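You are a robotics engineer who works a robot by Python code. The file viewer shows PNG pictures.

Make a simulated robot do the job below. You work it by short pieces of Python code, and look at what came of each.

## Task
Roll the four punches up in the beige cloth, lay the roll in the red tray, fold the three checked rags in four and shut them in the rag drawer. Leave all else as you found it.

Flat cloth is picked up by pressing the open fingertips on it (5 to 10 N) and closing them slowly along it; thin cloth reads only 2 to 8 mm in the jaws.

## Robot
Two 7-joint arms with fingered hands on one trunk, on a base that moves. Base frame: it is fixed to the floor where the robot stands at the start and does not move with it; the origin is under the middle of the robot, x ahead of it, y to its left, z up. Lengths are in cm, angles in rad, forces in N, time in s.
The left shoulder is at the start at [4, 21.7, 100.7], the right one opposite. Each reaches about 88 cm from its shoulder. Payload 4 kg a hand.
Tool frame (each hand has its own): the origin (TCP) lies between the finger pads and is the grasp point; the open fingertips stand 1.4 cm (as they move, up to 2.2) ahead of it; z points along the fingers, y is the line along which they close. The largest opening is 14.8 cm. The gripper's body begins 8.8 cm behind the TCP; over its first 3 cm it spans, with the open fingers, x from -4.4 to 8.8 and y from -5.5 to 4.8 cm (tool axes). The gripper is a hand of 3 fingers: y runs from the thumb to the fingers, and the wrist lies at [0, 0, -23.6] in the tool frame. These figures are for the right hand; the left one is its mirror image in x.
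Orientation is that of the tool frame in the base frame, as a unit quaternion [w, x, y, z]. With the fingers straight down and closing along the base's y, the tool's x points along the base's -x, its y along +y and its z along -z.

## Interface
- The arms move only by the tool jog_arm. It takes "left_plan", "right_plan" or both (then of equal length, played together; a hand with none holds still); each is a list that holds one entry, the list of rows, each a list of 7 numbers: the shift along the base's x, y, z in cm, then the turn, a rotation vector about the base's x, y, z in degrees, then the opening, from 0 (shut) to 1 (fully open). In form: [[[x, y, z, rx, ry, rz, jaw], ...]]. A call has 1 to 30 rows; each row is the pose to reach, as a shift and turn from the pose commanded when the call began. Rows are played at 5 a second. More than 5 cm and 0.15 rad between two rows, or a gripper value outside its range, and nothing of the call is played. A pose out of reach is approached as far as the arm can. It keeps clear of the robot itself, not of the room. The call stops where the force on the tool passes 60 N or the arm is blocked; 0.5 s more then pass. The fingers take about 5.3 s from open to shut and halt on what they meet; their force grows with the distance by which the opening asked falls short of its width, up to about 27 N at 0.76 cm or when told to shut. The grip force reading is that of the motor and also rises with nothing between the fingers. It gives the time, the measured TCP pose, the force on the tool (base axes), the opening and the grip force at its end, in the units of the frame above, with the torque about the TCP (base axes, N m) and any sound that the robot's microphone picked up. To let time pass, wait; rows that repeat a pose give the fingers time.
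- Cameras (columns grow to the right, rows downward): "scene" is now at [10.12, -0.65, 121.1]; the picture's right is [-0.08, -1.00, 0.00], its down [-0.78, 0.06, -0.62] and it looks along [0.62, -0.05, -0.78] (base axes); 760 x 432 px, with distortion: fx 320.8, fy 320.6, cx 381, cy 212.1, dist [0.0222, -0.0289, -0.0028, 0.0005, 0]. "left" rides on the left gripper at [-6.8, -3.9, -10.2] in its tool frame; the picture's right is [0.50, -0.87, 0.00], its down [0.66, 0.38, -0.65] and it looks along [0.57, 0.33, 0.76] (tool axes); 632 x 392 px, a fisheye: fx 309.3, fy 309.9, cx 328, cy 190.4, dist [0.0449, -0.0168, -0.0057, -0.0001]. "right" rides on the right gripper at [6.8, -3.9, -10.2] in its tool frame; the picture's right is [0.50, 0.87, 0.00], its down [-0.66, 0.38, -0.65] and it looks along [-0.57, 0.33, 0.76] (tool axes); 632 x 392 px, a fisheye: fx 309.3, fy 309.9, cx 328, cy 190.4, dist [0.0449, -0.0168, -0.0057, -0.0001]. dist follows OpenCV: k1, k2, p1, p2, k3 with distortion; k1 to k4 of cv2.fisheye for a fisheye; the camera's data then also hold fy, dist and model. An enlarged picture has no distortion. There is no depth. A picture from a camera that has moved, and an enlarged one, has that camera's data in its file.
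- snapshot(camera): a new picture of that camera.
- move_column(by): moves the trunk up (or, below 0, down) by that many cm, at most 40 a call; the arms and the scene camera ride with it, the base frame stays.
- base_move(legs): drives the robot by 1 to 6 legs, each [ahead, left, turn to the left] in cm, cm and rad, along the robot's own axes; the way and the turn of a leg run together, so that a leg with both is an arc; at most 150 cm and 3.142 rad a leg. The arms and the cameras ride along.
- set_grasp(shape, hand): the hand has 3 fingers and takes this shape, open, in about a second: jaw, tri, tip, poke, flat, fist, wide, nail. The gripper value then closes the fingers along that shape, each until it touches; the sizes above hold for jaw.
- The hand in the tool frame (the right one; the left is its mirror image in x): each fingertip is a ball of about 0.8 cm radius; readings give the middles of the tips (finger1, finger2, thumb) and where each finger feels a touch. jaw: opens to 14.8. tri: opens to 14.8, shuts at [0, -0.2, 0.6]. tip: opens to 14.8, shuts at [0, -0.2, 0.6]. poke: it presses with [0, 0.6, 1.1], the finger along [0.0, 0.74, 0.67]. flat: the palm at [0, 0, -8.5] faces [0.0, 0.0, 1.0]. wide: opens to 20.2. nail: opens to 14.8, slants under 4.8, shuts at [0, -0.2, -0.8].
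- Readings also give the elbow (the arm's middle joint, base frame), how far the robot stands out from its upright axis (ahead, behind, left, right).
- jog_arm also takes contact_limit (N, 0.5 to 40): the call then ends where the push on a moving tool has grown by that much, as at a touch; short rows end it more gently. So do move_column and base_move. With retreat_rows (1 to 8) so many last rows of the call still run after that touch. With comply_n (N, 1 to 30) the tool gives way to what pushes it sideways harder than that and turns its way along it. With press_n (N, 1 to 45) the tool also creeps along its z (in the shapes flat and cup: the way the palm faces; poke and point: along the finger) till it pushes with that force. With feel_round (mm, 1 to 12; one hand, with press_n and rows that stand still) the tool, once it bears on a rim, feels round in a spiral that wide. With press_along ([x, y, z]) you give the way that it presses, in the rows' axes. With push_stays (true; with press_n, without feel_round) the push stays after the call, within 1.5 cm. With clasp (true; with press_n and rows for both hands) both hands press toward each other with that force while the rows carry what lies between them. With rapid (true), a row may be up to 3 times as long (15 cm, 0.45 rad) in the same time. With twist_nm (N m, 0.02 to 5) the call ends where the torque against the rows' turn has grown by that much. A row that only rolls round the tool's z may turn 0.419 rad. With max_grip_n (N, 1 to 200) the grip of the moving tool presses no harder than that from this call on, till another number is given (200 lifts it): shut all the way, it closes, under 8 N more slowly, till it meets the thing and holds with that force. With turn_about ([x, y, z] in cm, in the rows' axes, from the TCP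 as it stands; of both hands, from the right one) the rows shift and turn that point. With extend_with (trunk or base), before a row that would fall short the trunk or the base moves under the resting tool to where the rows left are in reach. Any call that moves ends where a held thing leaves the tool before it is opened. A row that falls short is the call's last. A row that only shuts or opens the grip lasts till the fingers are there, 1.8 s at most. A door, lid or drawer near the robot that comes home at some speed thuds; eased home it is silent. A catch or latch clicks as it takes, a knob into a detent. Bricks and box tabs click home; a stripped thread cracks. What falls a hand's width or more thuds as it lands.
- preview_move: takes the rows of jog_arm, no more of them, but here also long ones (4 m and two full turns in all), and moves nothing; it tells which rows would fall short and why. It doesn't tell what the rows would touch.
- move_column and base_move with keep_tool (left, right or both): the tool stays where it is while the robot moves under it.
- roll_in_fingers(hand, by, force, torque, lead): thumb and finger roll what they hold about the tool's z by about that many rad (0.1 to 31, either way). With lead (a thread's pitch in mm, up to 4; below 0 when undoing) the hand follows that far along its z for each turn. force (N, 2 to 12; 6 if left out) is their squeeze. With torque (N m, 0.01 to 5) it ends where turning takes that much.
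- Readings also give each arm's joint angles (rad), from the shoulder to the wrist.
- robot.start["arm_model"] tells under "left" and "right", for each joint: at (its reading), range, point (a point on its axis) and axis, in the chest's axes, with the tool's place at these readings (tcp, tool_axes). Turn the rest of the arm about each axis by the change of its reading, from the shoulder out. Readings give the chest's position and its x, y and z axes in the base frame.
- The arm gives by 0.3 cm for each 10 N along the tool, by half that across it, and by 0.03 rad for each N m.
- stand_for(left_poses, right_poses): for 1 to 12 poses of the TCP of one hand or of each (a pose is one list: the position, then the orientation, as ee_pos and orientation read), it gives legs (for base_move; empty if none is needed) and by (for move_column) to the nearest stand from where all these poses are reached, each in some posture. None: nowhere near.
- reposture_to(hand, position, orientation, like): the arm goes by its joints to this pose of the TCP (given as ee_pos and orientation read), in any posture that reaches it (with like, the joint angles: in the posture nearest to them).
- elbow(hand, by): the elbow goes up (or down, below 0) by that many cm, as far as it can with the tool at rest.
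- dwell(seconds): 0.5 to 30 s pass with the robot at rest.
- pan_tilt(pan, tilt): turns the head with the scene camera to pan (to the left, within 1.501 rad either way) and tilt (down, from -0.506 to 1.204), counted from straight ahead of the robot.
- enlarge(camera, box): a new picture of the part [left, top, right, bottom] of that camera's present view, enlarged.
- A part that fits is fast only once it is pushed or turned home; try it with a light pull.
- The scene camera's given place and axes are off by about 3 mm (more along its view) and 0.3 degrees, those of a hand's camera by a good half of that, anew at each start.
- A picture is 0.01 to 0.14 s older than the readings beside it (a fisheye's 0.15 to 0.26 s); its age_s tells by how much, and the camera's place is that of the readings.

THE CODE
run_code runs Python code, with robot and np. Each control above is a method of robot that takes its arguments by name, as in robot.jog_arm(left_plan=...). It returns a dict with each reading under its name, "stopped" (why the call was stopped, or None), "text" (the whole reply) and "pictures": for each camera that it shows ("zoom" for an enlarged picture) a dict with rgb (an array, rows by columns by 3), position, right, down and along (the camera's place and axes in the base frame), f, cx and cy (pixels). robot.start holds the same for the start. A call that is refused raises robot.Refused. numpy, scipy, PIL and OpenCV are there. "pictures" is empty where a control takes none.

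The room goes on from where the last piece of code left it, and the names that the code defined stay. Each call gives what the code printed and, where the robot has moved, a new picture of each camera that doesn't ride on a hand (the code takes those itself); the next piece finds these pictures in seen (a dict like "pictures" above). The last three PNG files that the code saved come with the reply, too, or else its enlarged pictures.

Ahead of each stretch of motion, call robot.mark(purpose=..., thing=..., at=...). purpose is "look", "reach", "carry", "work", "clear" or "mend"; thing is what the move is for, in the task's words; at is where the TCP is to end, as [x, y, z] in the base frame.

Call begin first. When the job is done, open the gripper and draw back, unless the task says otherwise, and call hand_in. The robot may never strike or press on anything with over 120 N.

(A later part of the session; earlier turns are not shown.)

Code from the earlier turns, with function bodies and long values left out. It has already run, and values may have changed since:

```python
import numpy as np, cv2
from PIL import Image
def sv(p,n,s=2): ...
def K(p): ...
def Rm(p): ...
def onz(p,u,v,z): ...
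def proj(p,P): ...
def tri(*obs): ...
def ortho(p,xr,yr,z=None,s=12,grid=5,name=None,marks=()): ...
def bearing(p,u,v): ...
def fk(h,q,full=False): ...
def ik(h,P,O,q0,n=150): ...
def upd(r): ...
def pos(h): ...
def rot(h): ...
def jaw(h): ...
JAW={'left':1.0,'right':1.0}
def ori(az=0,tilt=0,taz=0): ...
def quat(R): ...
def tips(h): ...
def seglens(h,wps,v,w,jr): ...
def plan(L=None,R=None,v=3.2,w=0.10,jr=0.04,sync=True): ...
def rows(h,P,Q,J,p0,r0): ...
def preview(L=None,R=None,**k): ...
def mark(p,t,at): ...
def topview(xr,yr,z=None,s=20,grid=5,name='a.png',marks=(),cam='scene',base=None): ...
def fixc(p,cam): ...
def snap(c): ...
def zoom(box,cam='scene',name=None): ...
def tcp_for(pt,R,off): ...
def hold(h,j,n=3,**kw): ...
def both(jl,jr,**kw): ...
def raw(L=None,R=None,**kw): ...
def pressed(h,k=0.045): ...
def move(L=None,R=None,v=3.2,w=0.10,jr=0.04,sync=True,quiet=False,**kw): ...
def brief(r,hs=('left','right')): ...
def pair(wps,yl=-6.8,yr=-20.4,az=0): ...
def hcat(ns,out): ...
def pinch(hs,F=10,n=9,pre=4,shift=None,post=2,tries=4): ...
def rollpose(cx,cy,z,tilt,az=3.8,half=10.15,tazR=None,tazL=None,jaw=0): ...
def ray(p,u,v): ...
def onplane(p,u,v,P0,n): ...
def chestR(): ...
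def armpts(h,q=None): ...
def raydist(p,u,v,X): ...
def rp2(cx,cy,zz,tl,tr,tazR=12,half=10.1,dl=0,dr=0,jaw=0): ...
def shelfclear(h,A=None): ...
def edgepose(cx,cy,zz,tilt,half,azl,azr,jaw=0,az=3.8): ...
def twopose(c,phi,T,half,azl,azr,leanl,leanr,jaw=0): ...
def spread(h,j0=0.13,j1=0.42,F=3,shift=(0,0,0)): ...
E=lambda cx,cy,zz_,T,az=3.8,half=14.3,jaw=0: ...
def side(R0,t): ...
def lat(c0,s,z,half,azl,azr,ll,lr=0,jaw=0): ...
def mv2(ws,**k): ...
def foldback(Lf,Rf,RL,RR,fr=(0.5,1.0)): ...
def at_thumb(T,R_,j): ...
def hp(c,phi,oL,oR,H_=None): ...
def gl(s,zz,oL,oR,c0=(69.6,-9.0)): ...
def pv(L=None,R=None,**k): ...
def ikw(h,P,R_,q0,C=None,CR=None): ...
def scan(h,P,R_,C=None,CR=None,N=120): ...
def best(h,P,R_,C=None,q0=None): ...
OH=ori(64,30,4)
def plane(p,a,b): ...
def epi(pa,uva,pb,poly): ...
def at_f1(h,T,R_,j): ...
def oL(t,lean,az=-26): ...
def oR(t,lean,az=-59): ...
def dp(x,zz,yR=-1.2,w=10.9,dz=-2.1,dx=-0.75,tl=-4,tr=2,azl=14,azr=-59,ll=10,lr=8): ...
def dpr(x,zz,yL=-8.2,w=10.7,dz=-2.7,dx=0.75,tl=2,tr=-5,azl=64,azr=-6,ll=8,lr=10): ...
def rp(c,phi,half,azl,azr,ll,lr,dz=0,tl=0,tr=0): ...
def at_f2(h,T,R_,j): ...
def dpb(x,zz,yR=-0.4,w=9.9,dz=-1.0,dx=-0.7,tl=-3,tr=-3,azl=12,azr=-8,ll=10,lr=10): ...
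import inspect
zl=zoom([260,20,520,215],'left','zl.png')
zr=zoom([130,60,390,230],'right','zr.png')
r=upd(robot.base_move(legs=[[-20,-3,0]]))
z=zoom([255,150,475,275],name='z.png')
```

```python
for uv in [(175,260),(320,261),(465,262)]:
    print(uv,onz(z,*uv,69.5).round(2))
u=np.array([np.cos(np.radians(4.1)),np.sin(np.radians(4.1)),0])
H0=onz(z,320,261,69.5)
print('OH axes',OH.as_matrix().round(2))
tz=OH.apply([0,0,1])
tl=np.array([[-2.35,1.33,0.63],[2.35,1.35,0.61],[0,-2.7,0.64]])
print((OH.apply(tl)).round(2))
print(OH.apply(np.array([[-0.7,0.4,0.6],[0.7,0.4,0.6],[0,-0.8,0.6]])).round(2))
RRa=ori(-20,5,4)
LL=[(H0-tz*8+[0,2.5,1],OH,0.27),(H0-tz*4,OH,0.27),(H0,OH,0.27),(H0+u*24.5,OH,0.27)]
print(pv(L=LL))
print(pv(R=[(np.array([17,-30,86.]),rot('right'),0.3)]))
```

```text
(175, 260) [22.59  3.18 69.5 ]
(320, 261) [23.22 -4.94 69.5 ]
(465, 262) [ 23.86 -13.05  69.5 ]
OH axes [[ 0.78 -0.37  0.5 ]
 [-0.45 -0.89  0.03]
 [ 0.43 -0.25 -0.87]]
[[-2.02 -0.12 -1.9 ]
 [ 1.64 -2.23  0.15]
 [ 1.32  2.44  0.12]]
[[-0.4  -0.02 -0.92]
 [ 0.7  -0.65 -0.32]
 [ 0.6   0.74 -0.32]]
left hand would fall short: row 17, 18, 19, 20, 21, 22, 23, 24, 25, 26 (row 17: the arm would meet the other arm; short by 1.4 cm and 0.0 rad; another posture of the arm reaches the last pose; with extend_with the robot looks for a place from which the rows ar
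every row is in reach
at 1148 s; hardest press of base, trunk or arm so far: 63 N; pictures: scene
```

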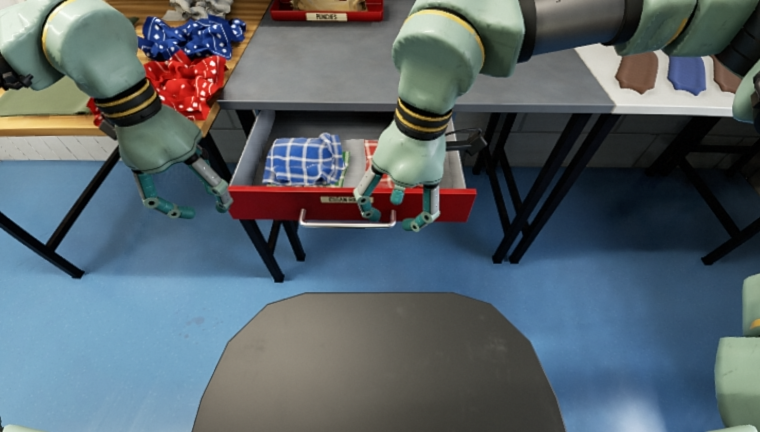

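```python
Hg=np.array([23.5,-3.5,69.5])
Pp=Hg-tz*8+[0,1.0,0.5]
LL=[(Pp,OH,0.28)]
RRr=[(np.array([17,-31,86.]),rot('right'),0.4)]
t=pv(L=LL,R=RRr);print(t)
if 'every row' in t:
    mark('reach','rag drawer',Pp)
    r=move(L=LL,R=RRr,v=2.6,w=0.11)
    s=snap('scene');z=zoom([255,150,475,275],name='z.png')
    l=snap('left');Image.fromarray(l['rgb']).save('h.png')
    print(pv(L=[(Hg,OH,0.28),(Hg+u*25.5,OH,0.28)]))
```

```text
every row is in reach
hardest press of base, trunk or arm so far: 63 N | stops so far: 2
l t 1151.4 pos [19.53, -2.81, 76.93] F [-0.1, 0.5, -1.7] w 4.0 g 0.1 tipz [74.93 77.19 77.09]
r t 1151.4 pos [17.08, -31.03, 86.06] F [0.5, 0.9, -0.2] w 5.85 g 0.1 tipz [85.09 86.09 85.17]
every row is in reach
at 1151 s; hardest press of base, trunk or arm so far: 63 N; pictures: scene, z.png, h.png
```

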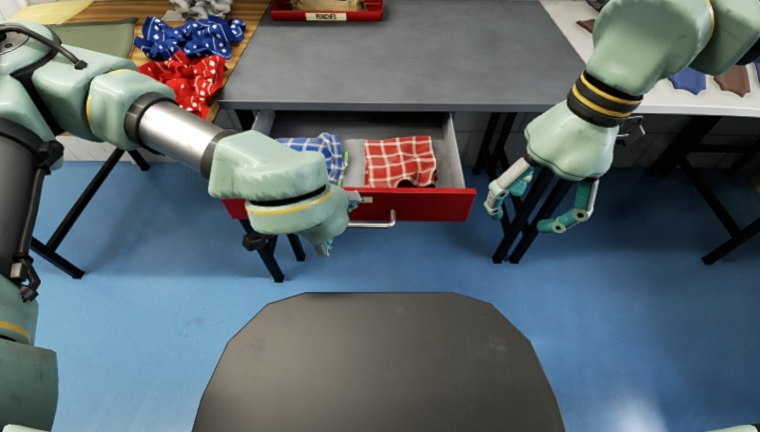

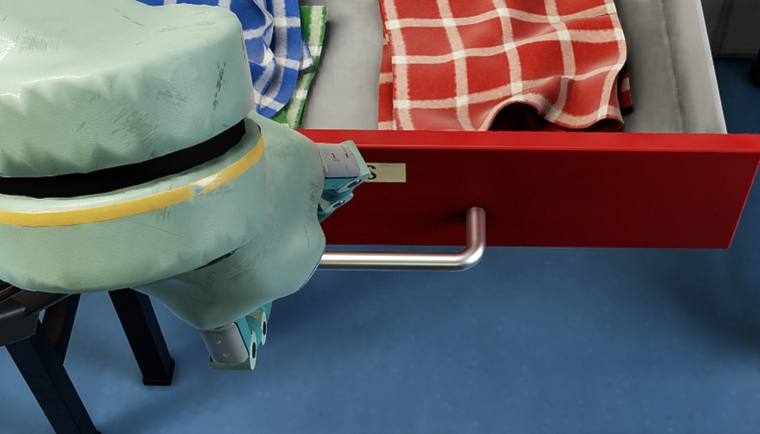

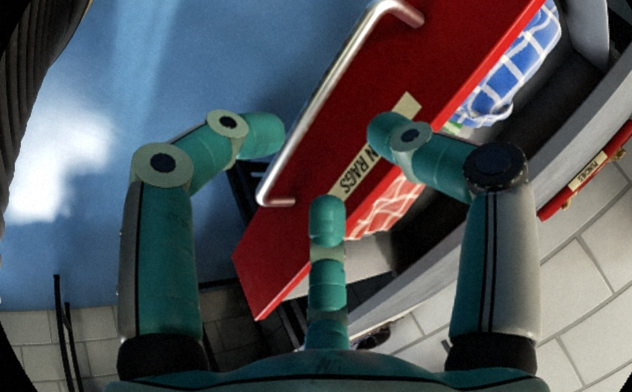

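```python
print(tri((z,476,258),(l,261,200)))
print(tri((z,477,213),(l,291,202)))
for uv in [(282,160),(310,110),(340,62),(368,18)]:
    print(uv,onz(l,*uv,69.5).round(2))
```

```text
(array([ 24.49, -13.74,  69.23]), [0.15, 0.15])
(array([ 27.51, -13.59,  69.5 ]), [0.14, 0.14])
(282, 160) [23.91 -8.86 69.5 ]
(310, 110) [23.45 -4.22 69.5 ]
(340, 62) [23.2 -0.4 69.5]
(368, 18) [22.95  2.78 69.5 ]
at 1151 s; hardest press of base, trunk or arm so far: 63 N; pictures: none, as the robot has not moved
```

```python
Hg=np.array([23.4,-3.5,69.45])
mark('reach','rag drawer',Hg)
r=move(L=[(Hg-tz*3,OH,0.27),(Hg,OH,0.26)],v=1.4,contact_limit=10)
if not r['stopped']:
    r=raw(L=[[0,0,0,0,0,0,0.12],[0,0,0,0,0,0,0.0]],max_grip_n=22)
    print(r['text'][:700])
    l=snap('left');Image.fromarray(l['rgb']).save('h.png')
```

```text
left_touch: [-, [1.82, 1.66, 0.36], [-0.58, -2.53, 0.21]] | hardest press of base, trunk or arm so far: 63 N | stops so far: 2
l t 1155.4 pos [23.37, -3.5, 69.49] F [1.4, 0.0, -1.4] w 3.96 g 0.2 tipz [67.65 69.63 69.66]
left_touch: [[-0.59, 0.36, -0.41], -, -] | hardest press of base, trunk or arm so far: 63 N | stops so far: 2
l t 1156.7 pos [23.41, -3.41, 69.05] F [3.8, 0.2, -3.8] w 2.09 g 22.0 tipz [68.59 69.37 69.23]
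clock: 1156.7
left_ee_pos: [23.41, -3.41, 69.05]
left_orientation: [-0.078, 0.942, -0.217, 0.246]
left_force: [3.8, 0.2, -3.8]
left_mean force: [3.51, 0.16, -1.92]
left_torque: [0.07, -0.15, 0.01]
left_gripper_width: 2.09
left_grasp_force: 22.0
left_shape: jaw
left_fingertips: [[-0.7, 0.53, 0.03], [0.48, 0.01, -0.13], [-0.09, -0.82, -0.01]]
left_touch: [[-0.59, 0.36, -0.41], -, -]
left_joint angles: [1.567, 0.417, -1.95, 2.236, -2.862, 1.749, 2.456]
left_elbow: [13.6, 22.1, 98.5]
right_ee_pos: [17.12, -31.03, 86.03]
right_orientation: [0.031, -0.657, 0.749, 0.076]
right_force: [0.5, 0.9, -0.4]
right_mean force: [0.54, 1.02, -0.34]
right_torque: [-0.11, 0.09, 0.02]
right_gripper_width: 5.85
r
at 1157 s; hardest press of base, trunk or arm so far: 63 N; pictures: scene, h.png
```

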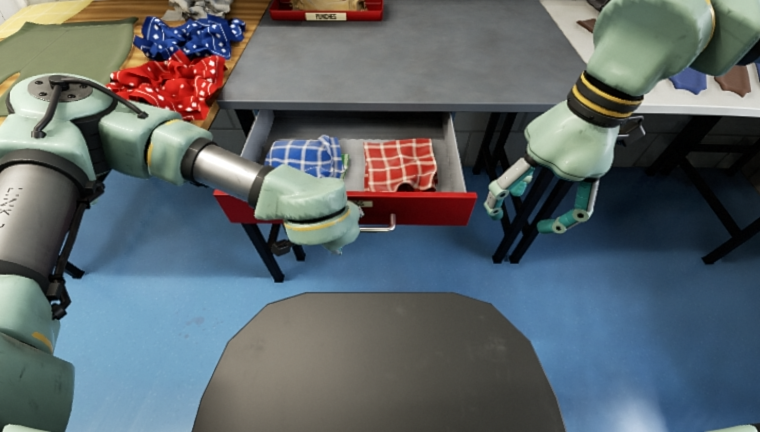

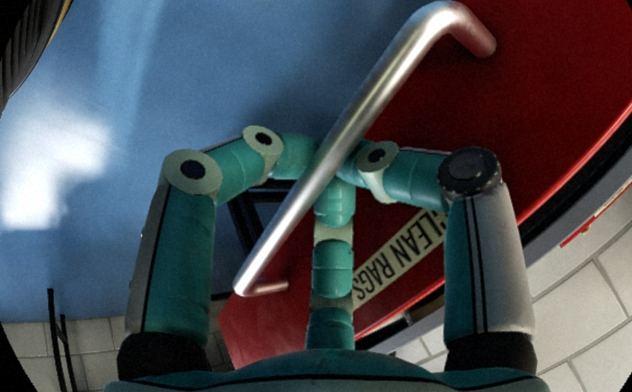

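```python
u=np.array([np.cos(np.radians(4.2)),np.sin(np.radians(4.2)),0])
P0=pos('left').copy()
ds=np.cumsum([0.4,0.8,1.2]+[1.5]*11+[1.2,1.0,0.8,0.6])
print(ds[-1])
mark('work','rag drawer',P0+u*25)
r=raw(L=[list(u*d)+[0,0,0,0.0] for d in ds],comply_n=8)
print(r['stopped'])
z=zoom([255,70,475,195],name='z.png')
l=snap('left');Image.fromarray(l['rgb']).save('h.png')
```

```text
22.5
STOPPED: stopped in row 4 (left hand): the held thing left the tool; the commanded pose is now the measured one
hardest press of base, trunk or arm so far: 63 N | stops so far: 2
l t 1158.0 pos [24.77, -3.34, 68.84] F [4.2, 0.7, -1.7] w 1.32 g 22.0 tipz [68.38 68.93 68.9 ]
stopped in row 4 (left hand): the held thing left the tool; the commanded pose is now the measured one
at 1158 s; hardest press of base, trunk or arm so far: 63 N; pictures: scene, z.png, h.png
```

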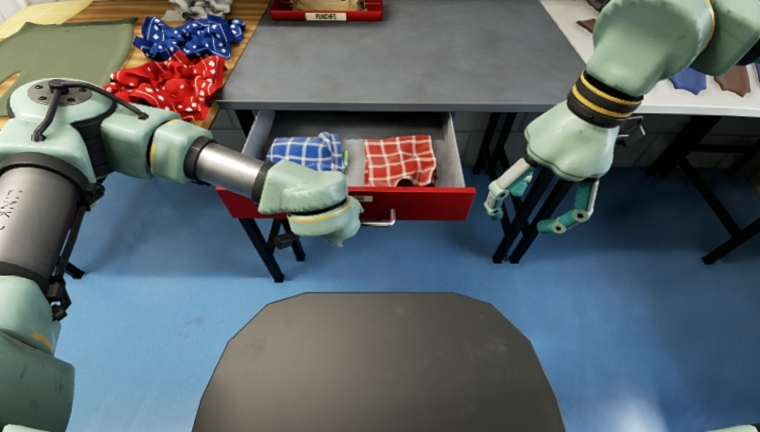

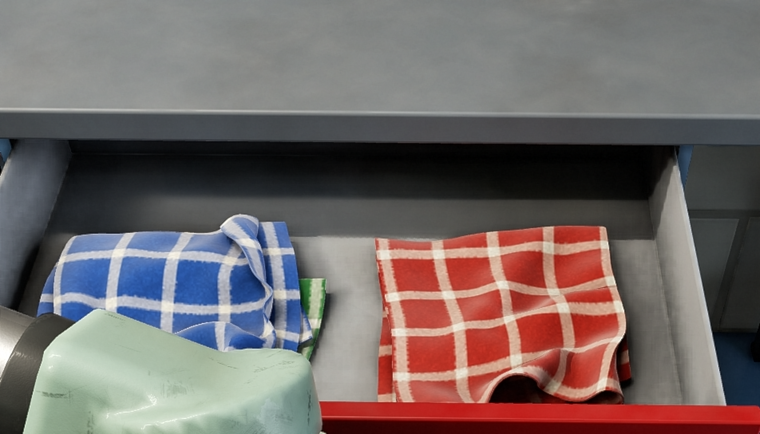

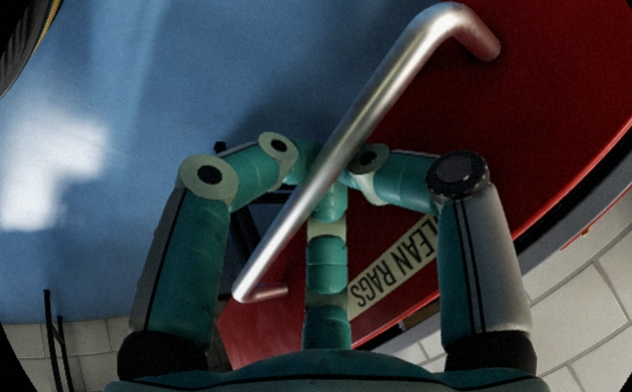

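```python
P0=pos('left').copy()
ds=np.cumsum([0.4,0.8,1.2]+[1.5]*11+[1.2,1.0,0.8,0.6])
mark('work','rag drawer',P0+u*24.5)
r=raw(L=[list(u*d)+[0,0,0,0.0] for d in ds],comply_n=8)
print(r['stopped'])
z=zoom([255,70,475,195],name='z.png')
l=snap('left');Image.fromarray(l['rgb']).save('h.png')
```

```text
STOPPED: stopped in row 3 (left hand): the held thing left the tool; the commanded pose is now the measured one
hardest press of base, trunk or arm so far: 63 N | stops so far: 2
l t 1159.0 pos [24.98, -3.35, 68.95] F [1.0, 0.3, -3.6] w 0.02 g 22.1 tipz [68.21 68.67 68.59]
stopped in row 3 (left hand): the held thing left the tool; the commanded pose is now the measured one
at 1159 s; hardest press of base, trunk or arm so far: 63 N; pictures: scene, z.png, h.png
```

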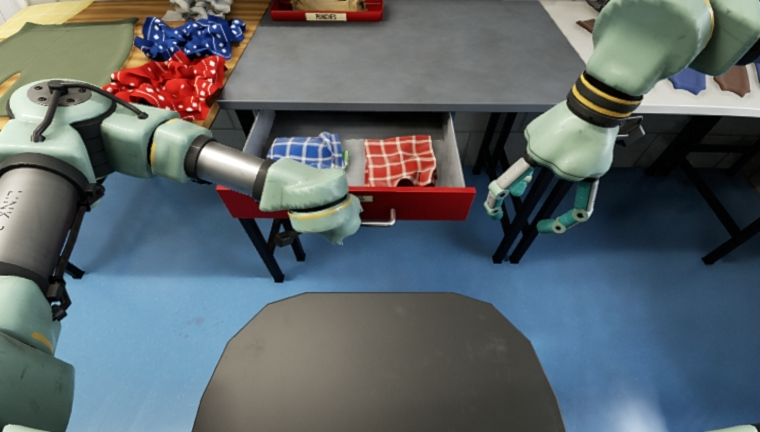

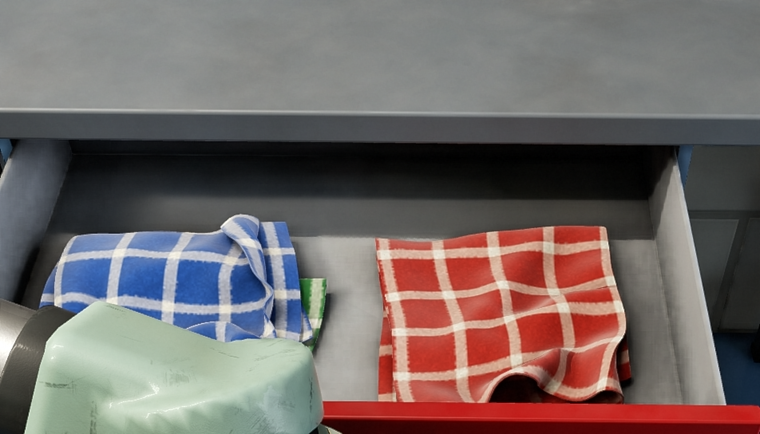

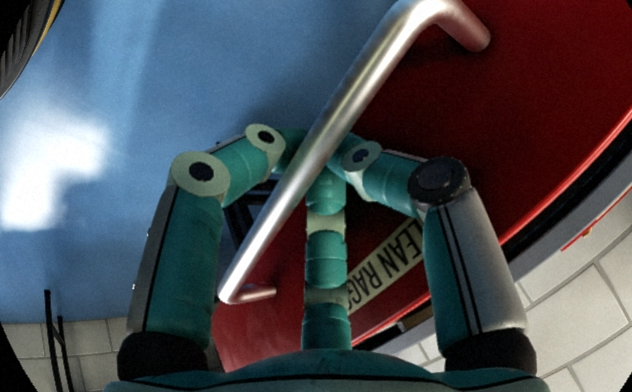

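```python
P0=pos('left').copy()
ds=np.cumsum([0.4,0.8,1.2]+[1.5]*11+[1.2,1.0,0.8,0.6])
mark('work','rag drawer',P0+u*24.5)
r=raw(L=[list(u*d)+[0,0,0,0.0] for d in ds],comply_n=8)
print(r['stopped'])
z=zoom([255,70,475,195],name='z.png')
l=snap('left');Image.fromarray(l['rgb']).save('h.png')
```

```text
left_touch: [[-1.79, 0.79, -1.57], [2.51, 0.97, -0.53], -] | hardest press of base, trunk or arm so far: 63 N | stops so far: 2
l t 1163.1 pos [47.23, -1.68, 68.84] F [-3.8, 0.4, -1.8] w 0.26 g 22.5 tipz [68.07 68.43 68.7 ]
None
at 1163 s; hardest press of base, trunk or arm so far: 63 N; pictures: scene, z.png, h.png
```

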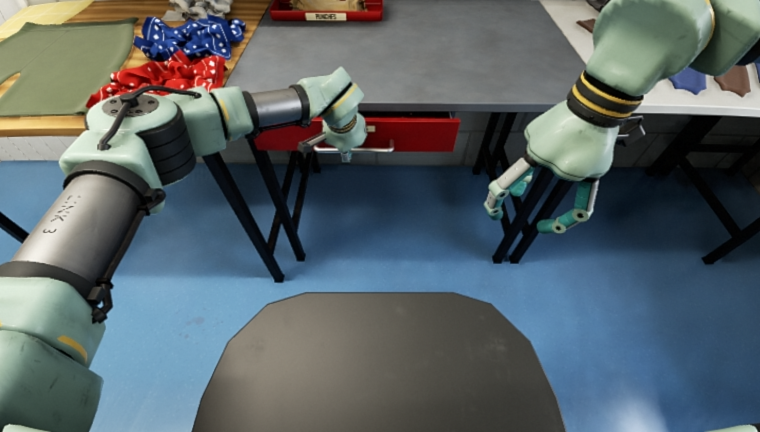

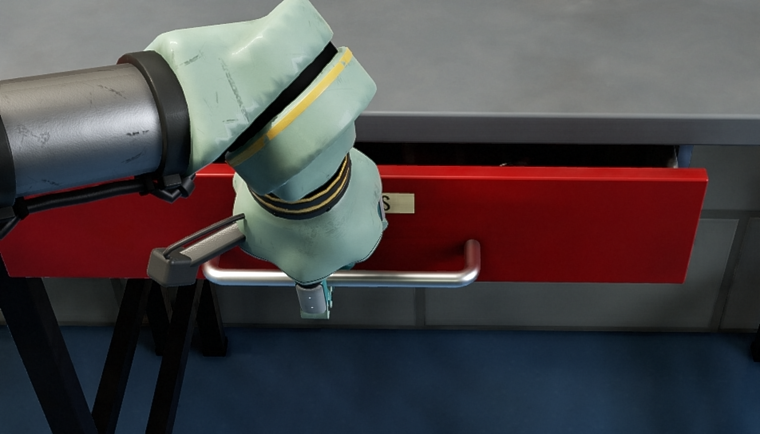

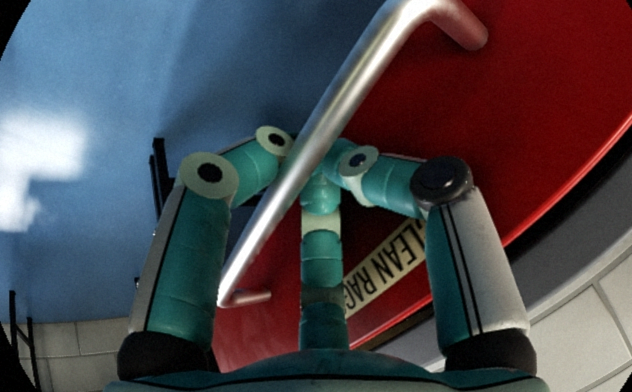

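```python
P0=pos('left').copy()
ds=np.cumsum([0.3]*16)
mark('work','rag drawer',P0+u*3)
r=raw(L=[list(u*d)+[0,0,0,0.0] for d in ds],contact_limit=10)
print(r['stopped']); print([x for x in r['text'].split('\n') if 'sound' in x.lower() or 'heard' in x.lower()])
z=zoom([255,70,475,195],name='z.png')
l=snap('left');Image.fromarray(l['rgb']).save('h.png')
```

```text
STOPPED: stopped in row 15 (left hand): the force on the tool changed by as much as was asked; the commanded pose now lies on the row's line, as far along as the tool got
left_touch: [[-1.77, 0.9, -1.49], -, -] | heard: click | hardest press of base, trunk or arm so far: 63 N | stops so far: 2
l t 1166.5 pos [50.8, -1.43, 68.8] F [-1.6, 0.2, -1.6] w 0.24 g 21.9 tipz [68.03 68.34 68.66]
stopped in row 15 (left hand): the force on the tool changed by as much as was asked; the commanded pose now lies on the row's line, as far along as the tool got
['heard: click']
at 1167 s; hardest press of base, trunk or arm so far: 63 N; pictures: scene, z.png, h.png
```

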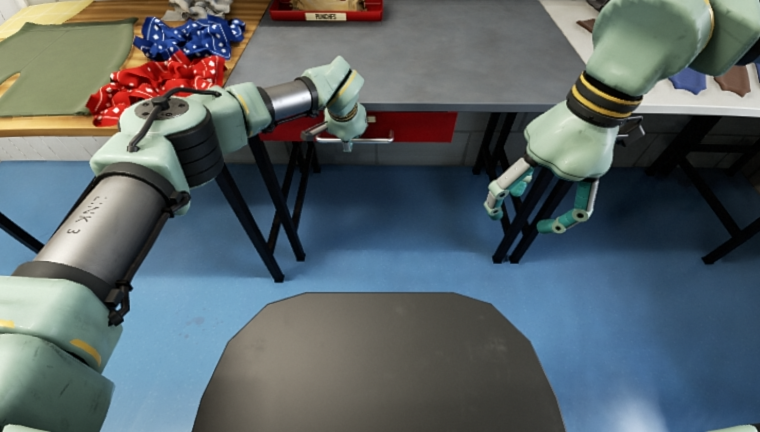

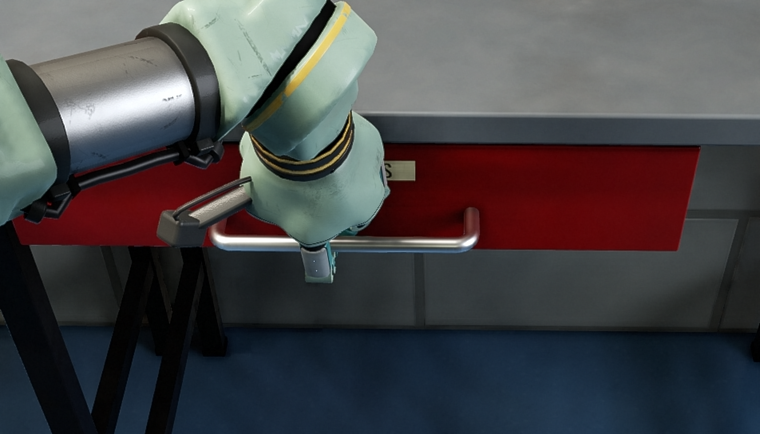

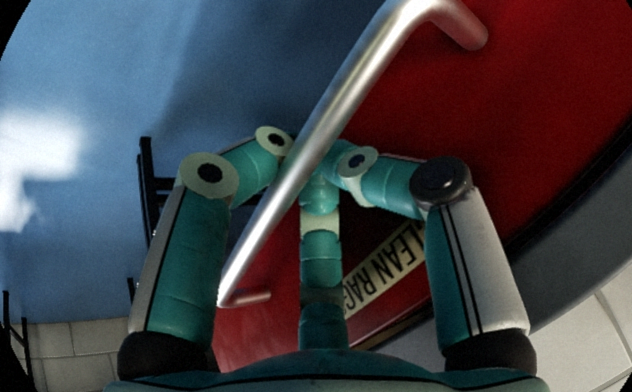

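```python
P0=pos('left').copy()
tgt=np.array([49.25,-1.55,69.4])
d=tgt-P0
mark('clear','rag drawer',tgt)
rows_=[list(d*f)+[0,0,0,0.03+0.22*f] for f in np.linspace(1/8,1,8)]
r=raw(L=rows_,max_grip_n=200)
z=zoom([255,70,475,195],name='z.png')
l=snap('left');Image.fromarray(l['rgb']).save('h.png')
```

```text
left_touch: [[-0.76, 0.41, -0.27], [0.36, 0.44, -0.45], [-0.48, -0.85, -0.39]] | hardest press of base, trunk or arm so far: 63 N | stops so far: 2
l t 1168.7 pos [49.31, -1.56, 69.26] F [1.6, -0.3, -7.3] w 3.19 g 0.1 tipz [68.52 69.77 69.61]
at 1169 s; hardest press of base, trunk or arm so far: 63 N; pictures: scene, z.png, h.png
```

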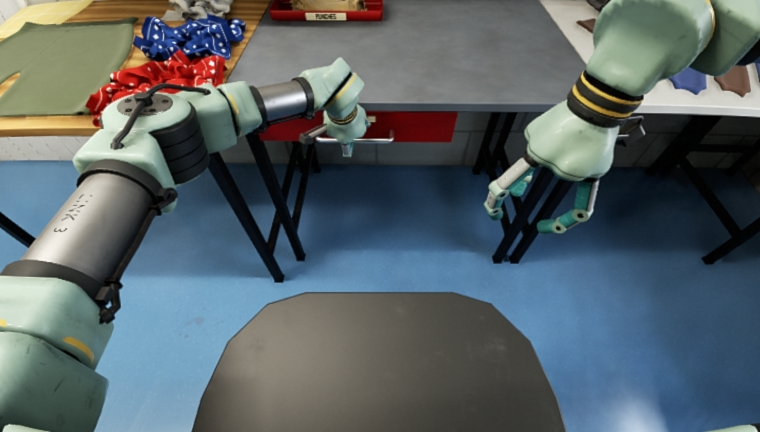

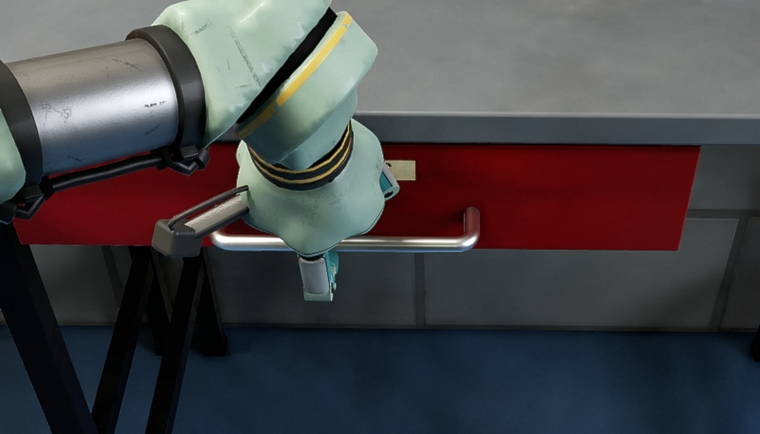

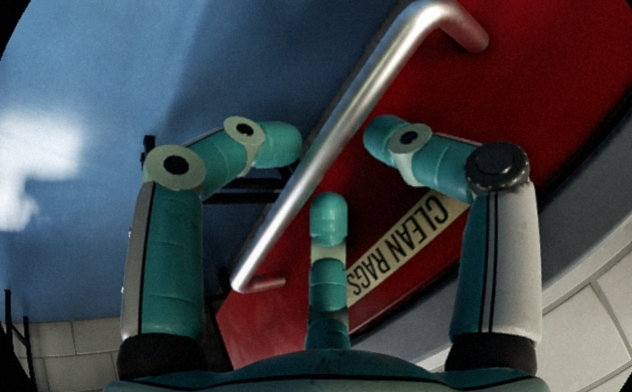

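```python
P0=pos('left').copy()
JAW['left']=0.26
End=np.array([26,13,87.])
LL=[(P0-tz*1.5,OH,0.27,3),(P0-tz*4.5,OH,0.29),(P0-tz*10+[-2,1.5,0],OH,0.42),(End,ori(35,15,4),0.8)]
RRr=[(pos('right'),rot('right'),0.4,3),(pos('right'),rot('right'),0.45),(pos('right'),rot('right'),0.55),(pos('right'),rot('right'),0.8)]
t=pv(L=LL,R=RRr);print(t)
if 'every row' in t:
    mark('clear','rag drawer',End)
    r=move(L=LL,R=RRr,v=2.2)
    print(r['stopped'])
    z=zoom([235,70,475,205],name='z.png')
```

```text
every row is in reach
hardest press of base, trunk or arm so far: 63 N | stops so far: 2
l t 1173.1 pos [25.99, 13.07, 87.32] F [0.1, 0.4, -0.9] w 11.57 g 0.1 tipz [85.23 86.76 88.24]
r t 1173.1 pos [17.07, -30.97, 86.07] F [0.7, 1.0, 0.4] w 11.7 g 0.1 tipz [84.94 86.65 85.08]
None
at 1173 s; hardest press of base, trunk or arm so far: 63 N; pictures: scene, z.png
```

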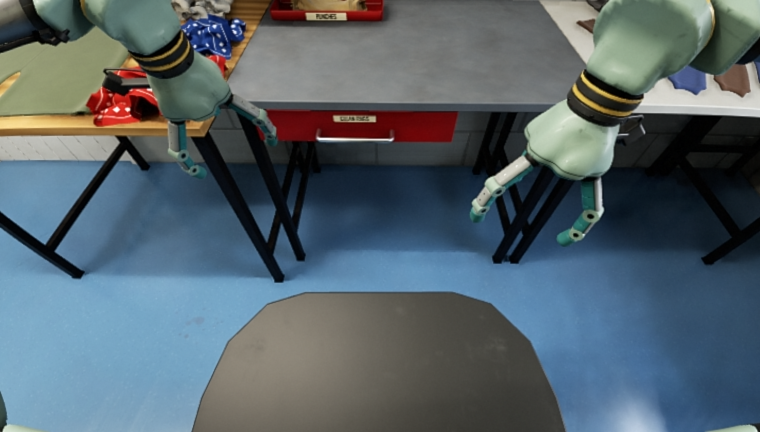

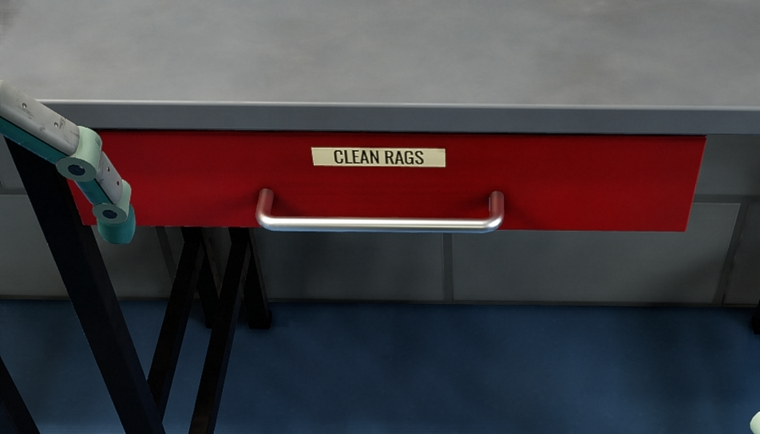

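```python
print([onz(z,*uv,69.5).round(2) for uv in [(280,224),(380,225),(480,226)]])
zt=zoom([255,0,400,60],name='zt.png')
st=robot.start['pictures']['scene']['rgb']
s=snap('scene')
Image.fromarray(np.vstack([st,s['rgb']])).save('cmp.png')
```

```text
[array([47.76,  4.56, 69.5 ]), array([48.3 , -3.07, 69.5 ]), array([ 48.83, -10.68,  69.5 ])]
at 1173 s; hardest press of base, trunk or arm so far: 63 N; pictures: zt.png, cmp.png
```

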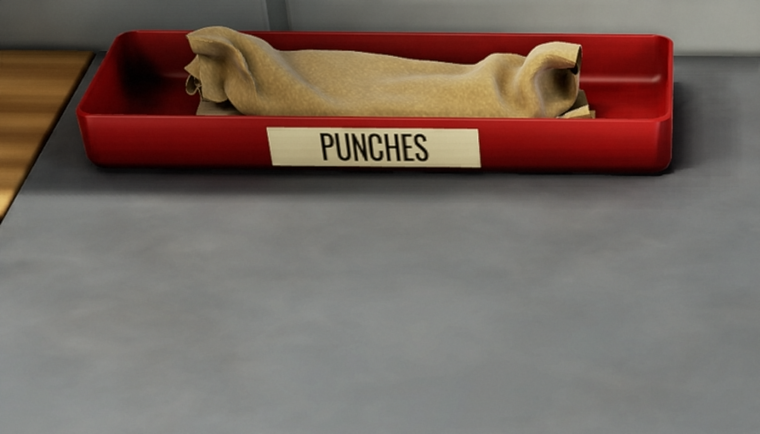

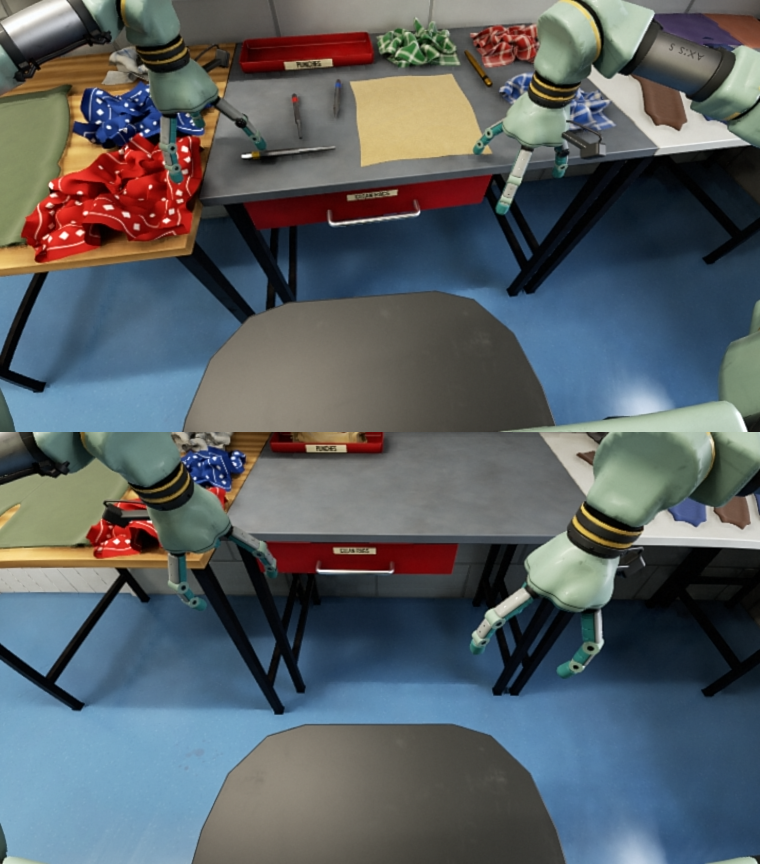

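Request:
hand_in()

```text
Handed in.
```

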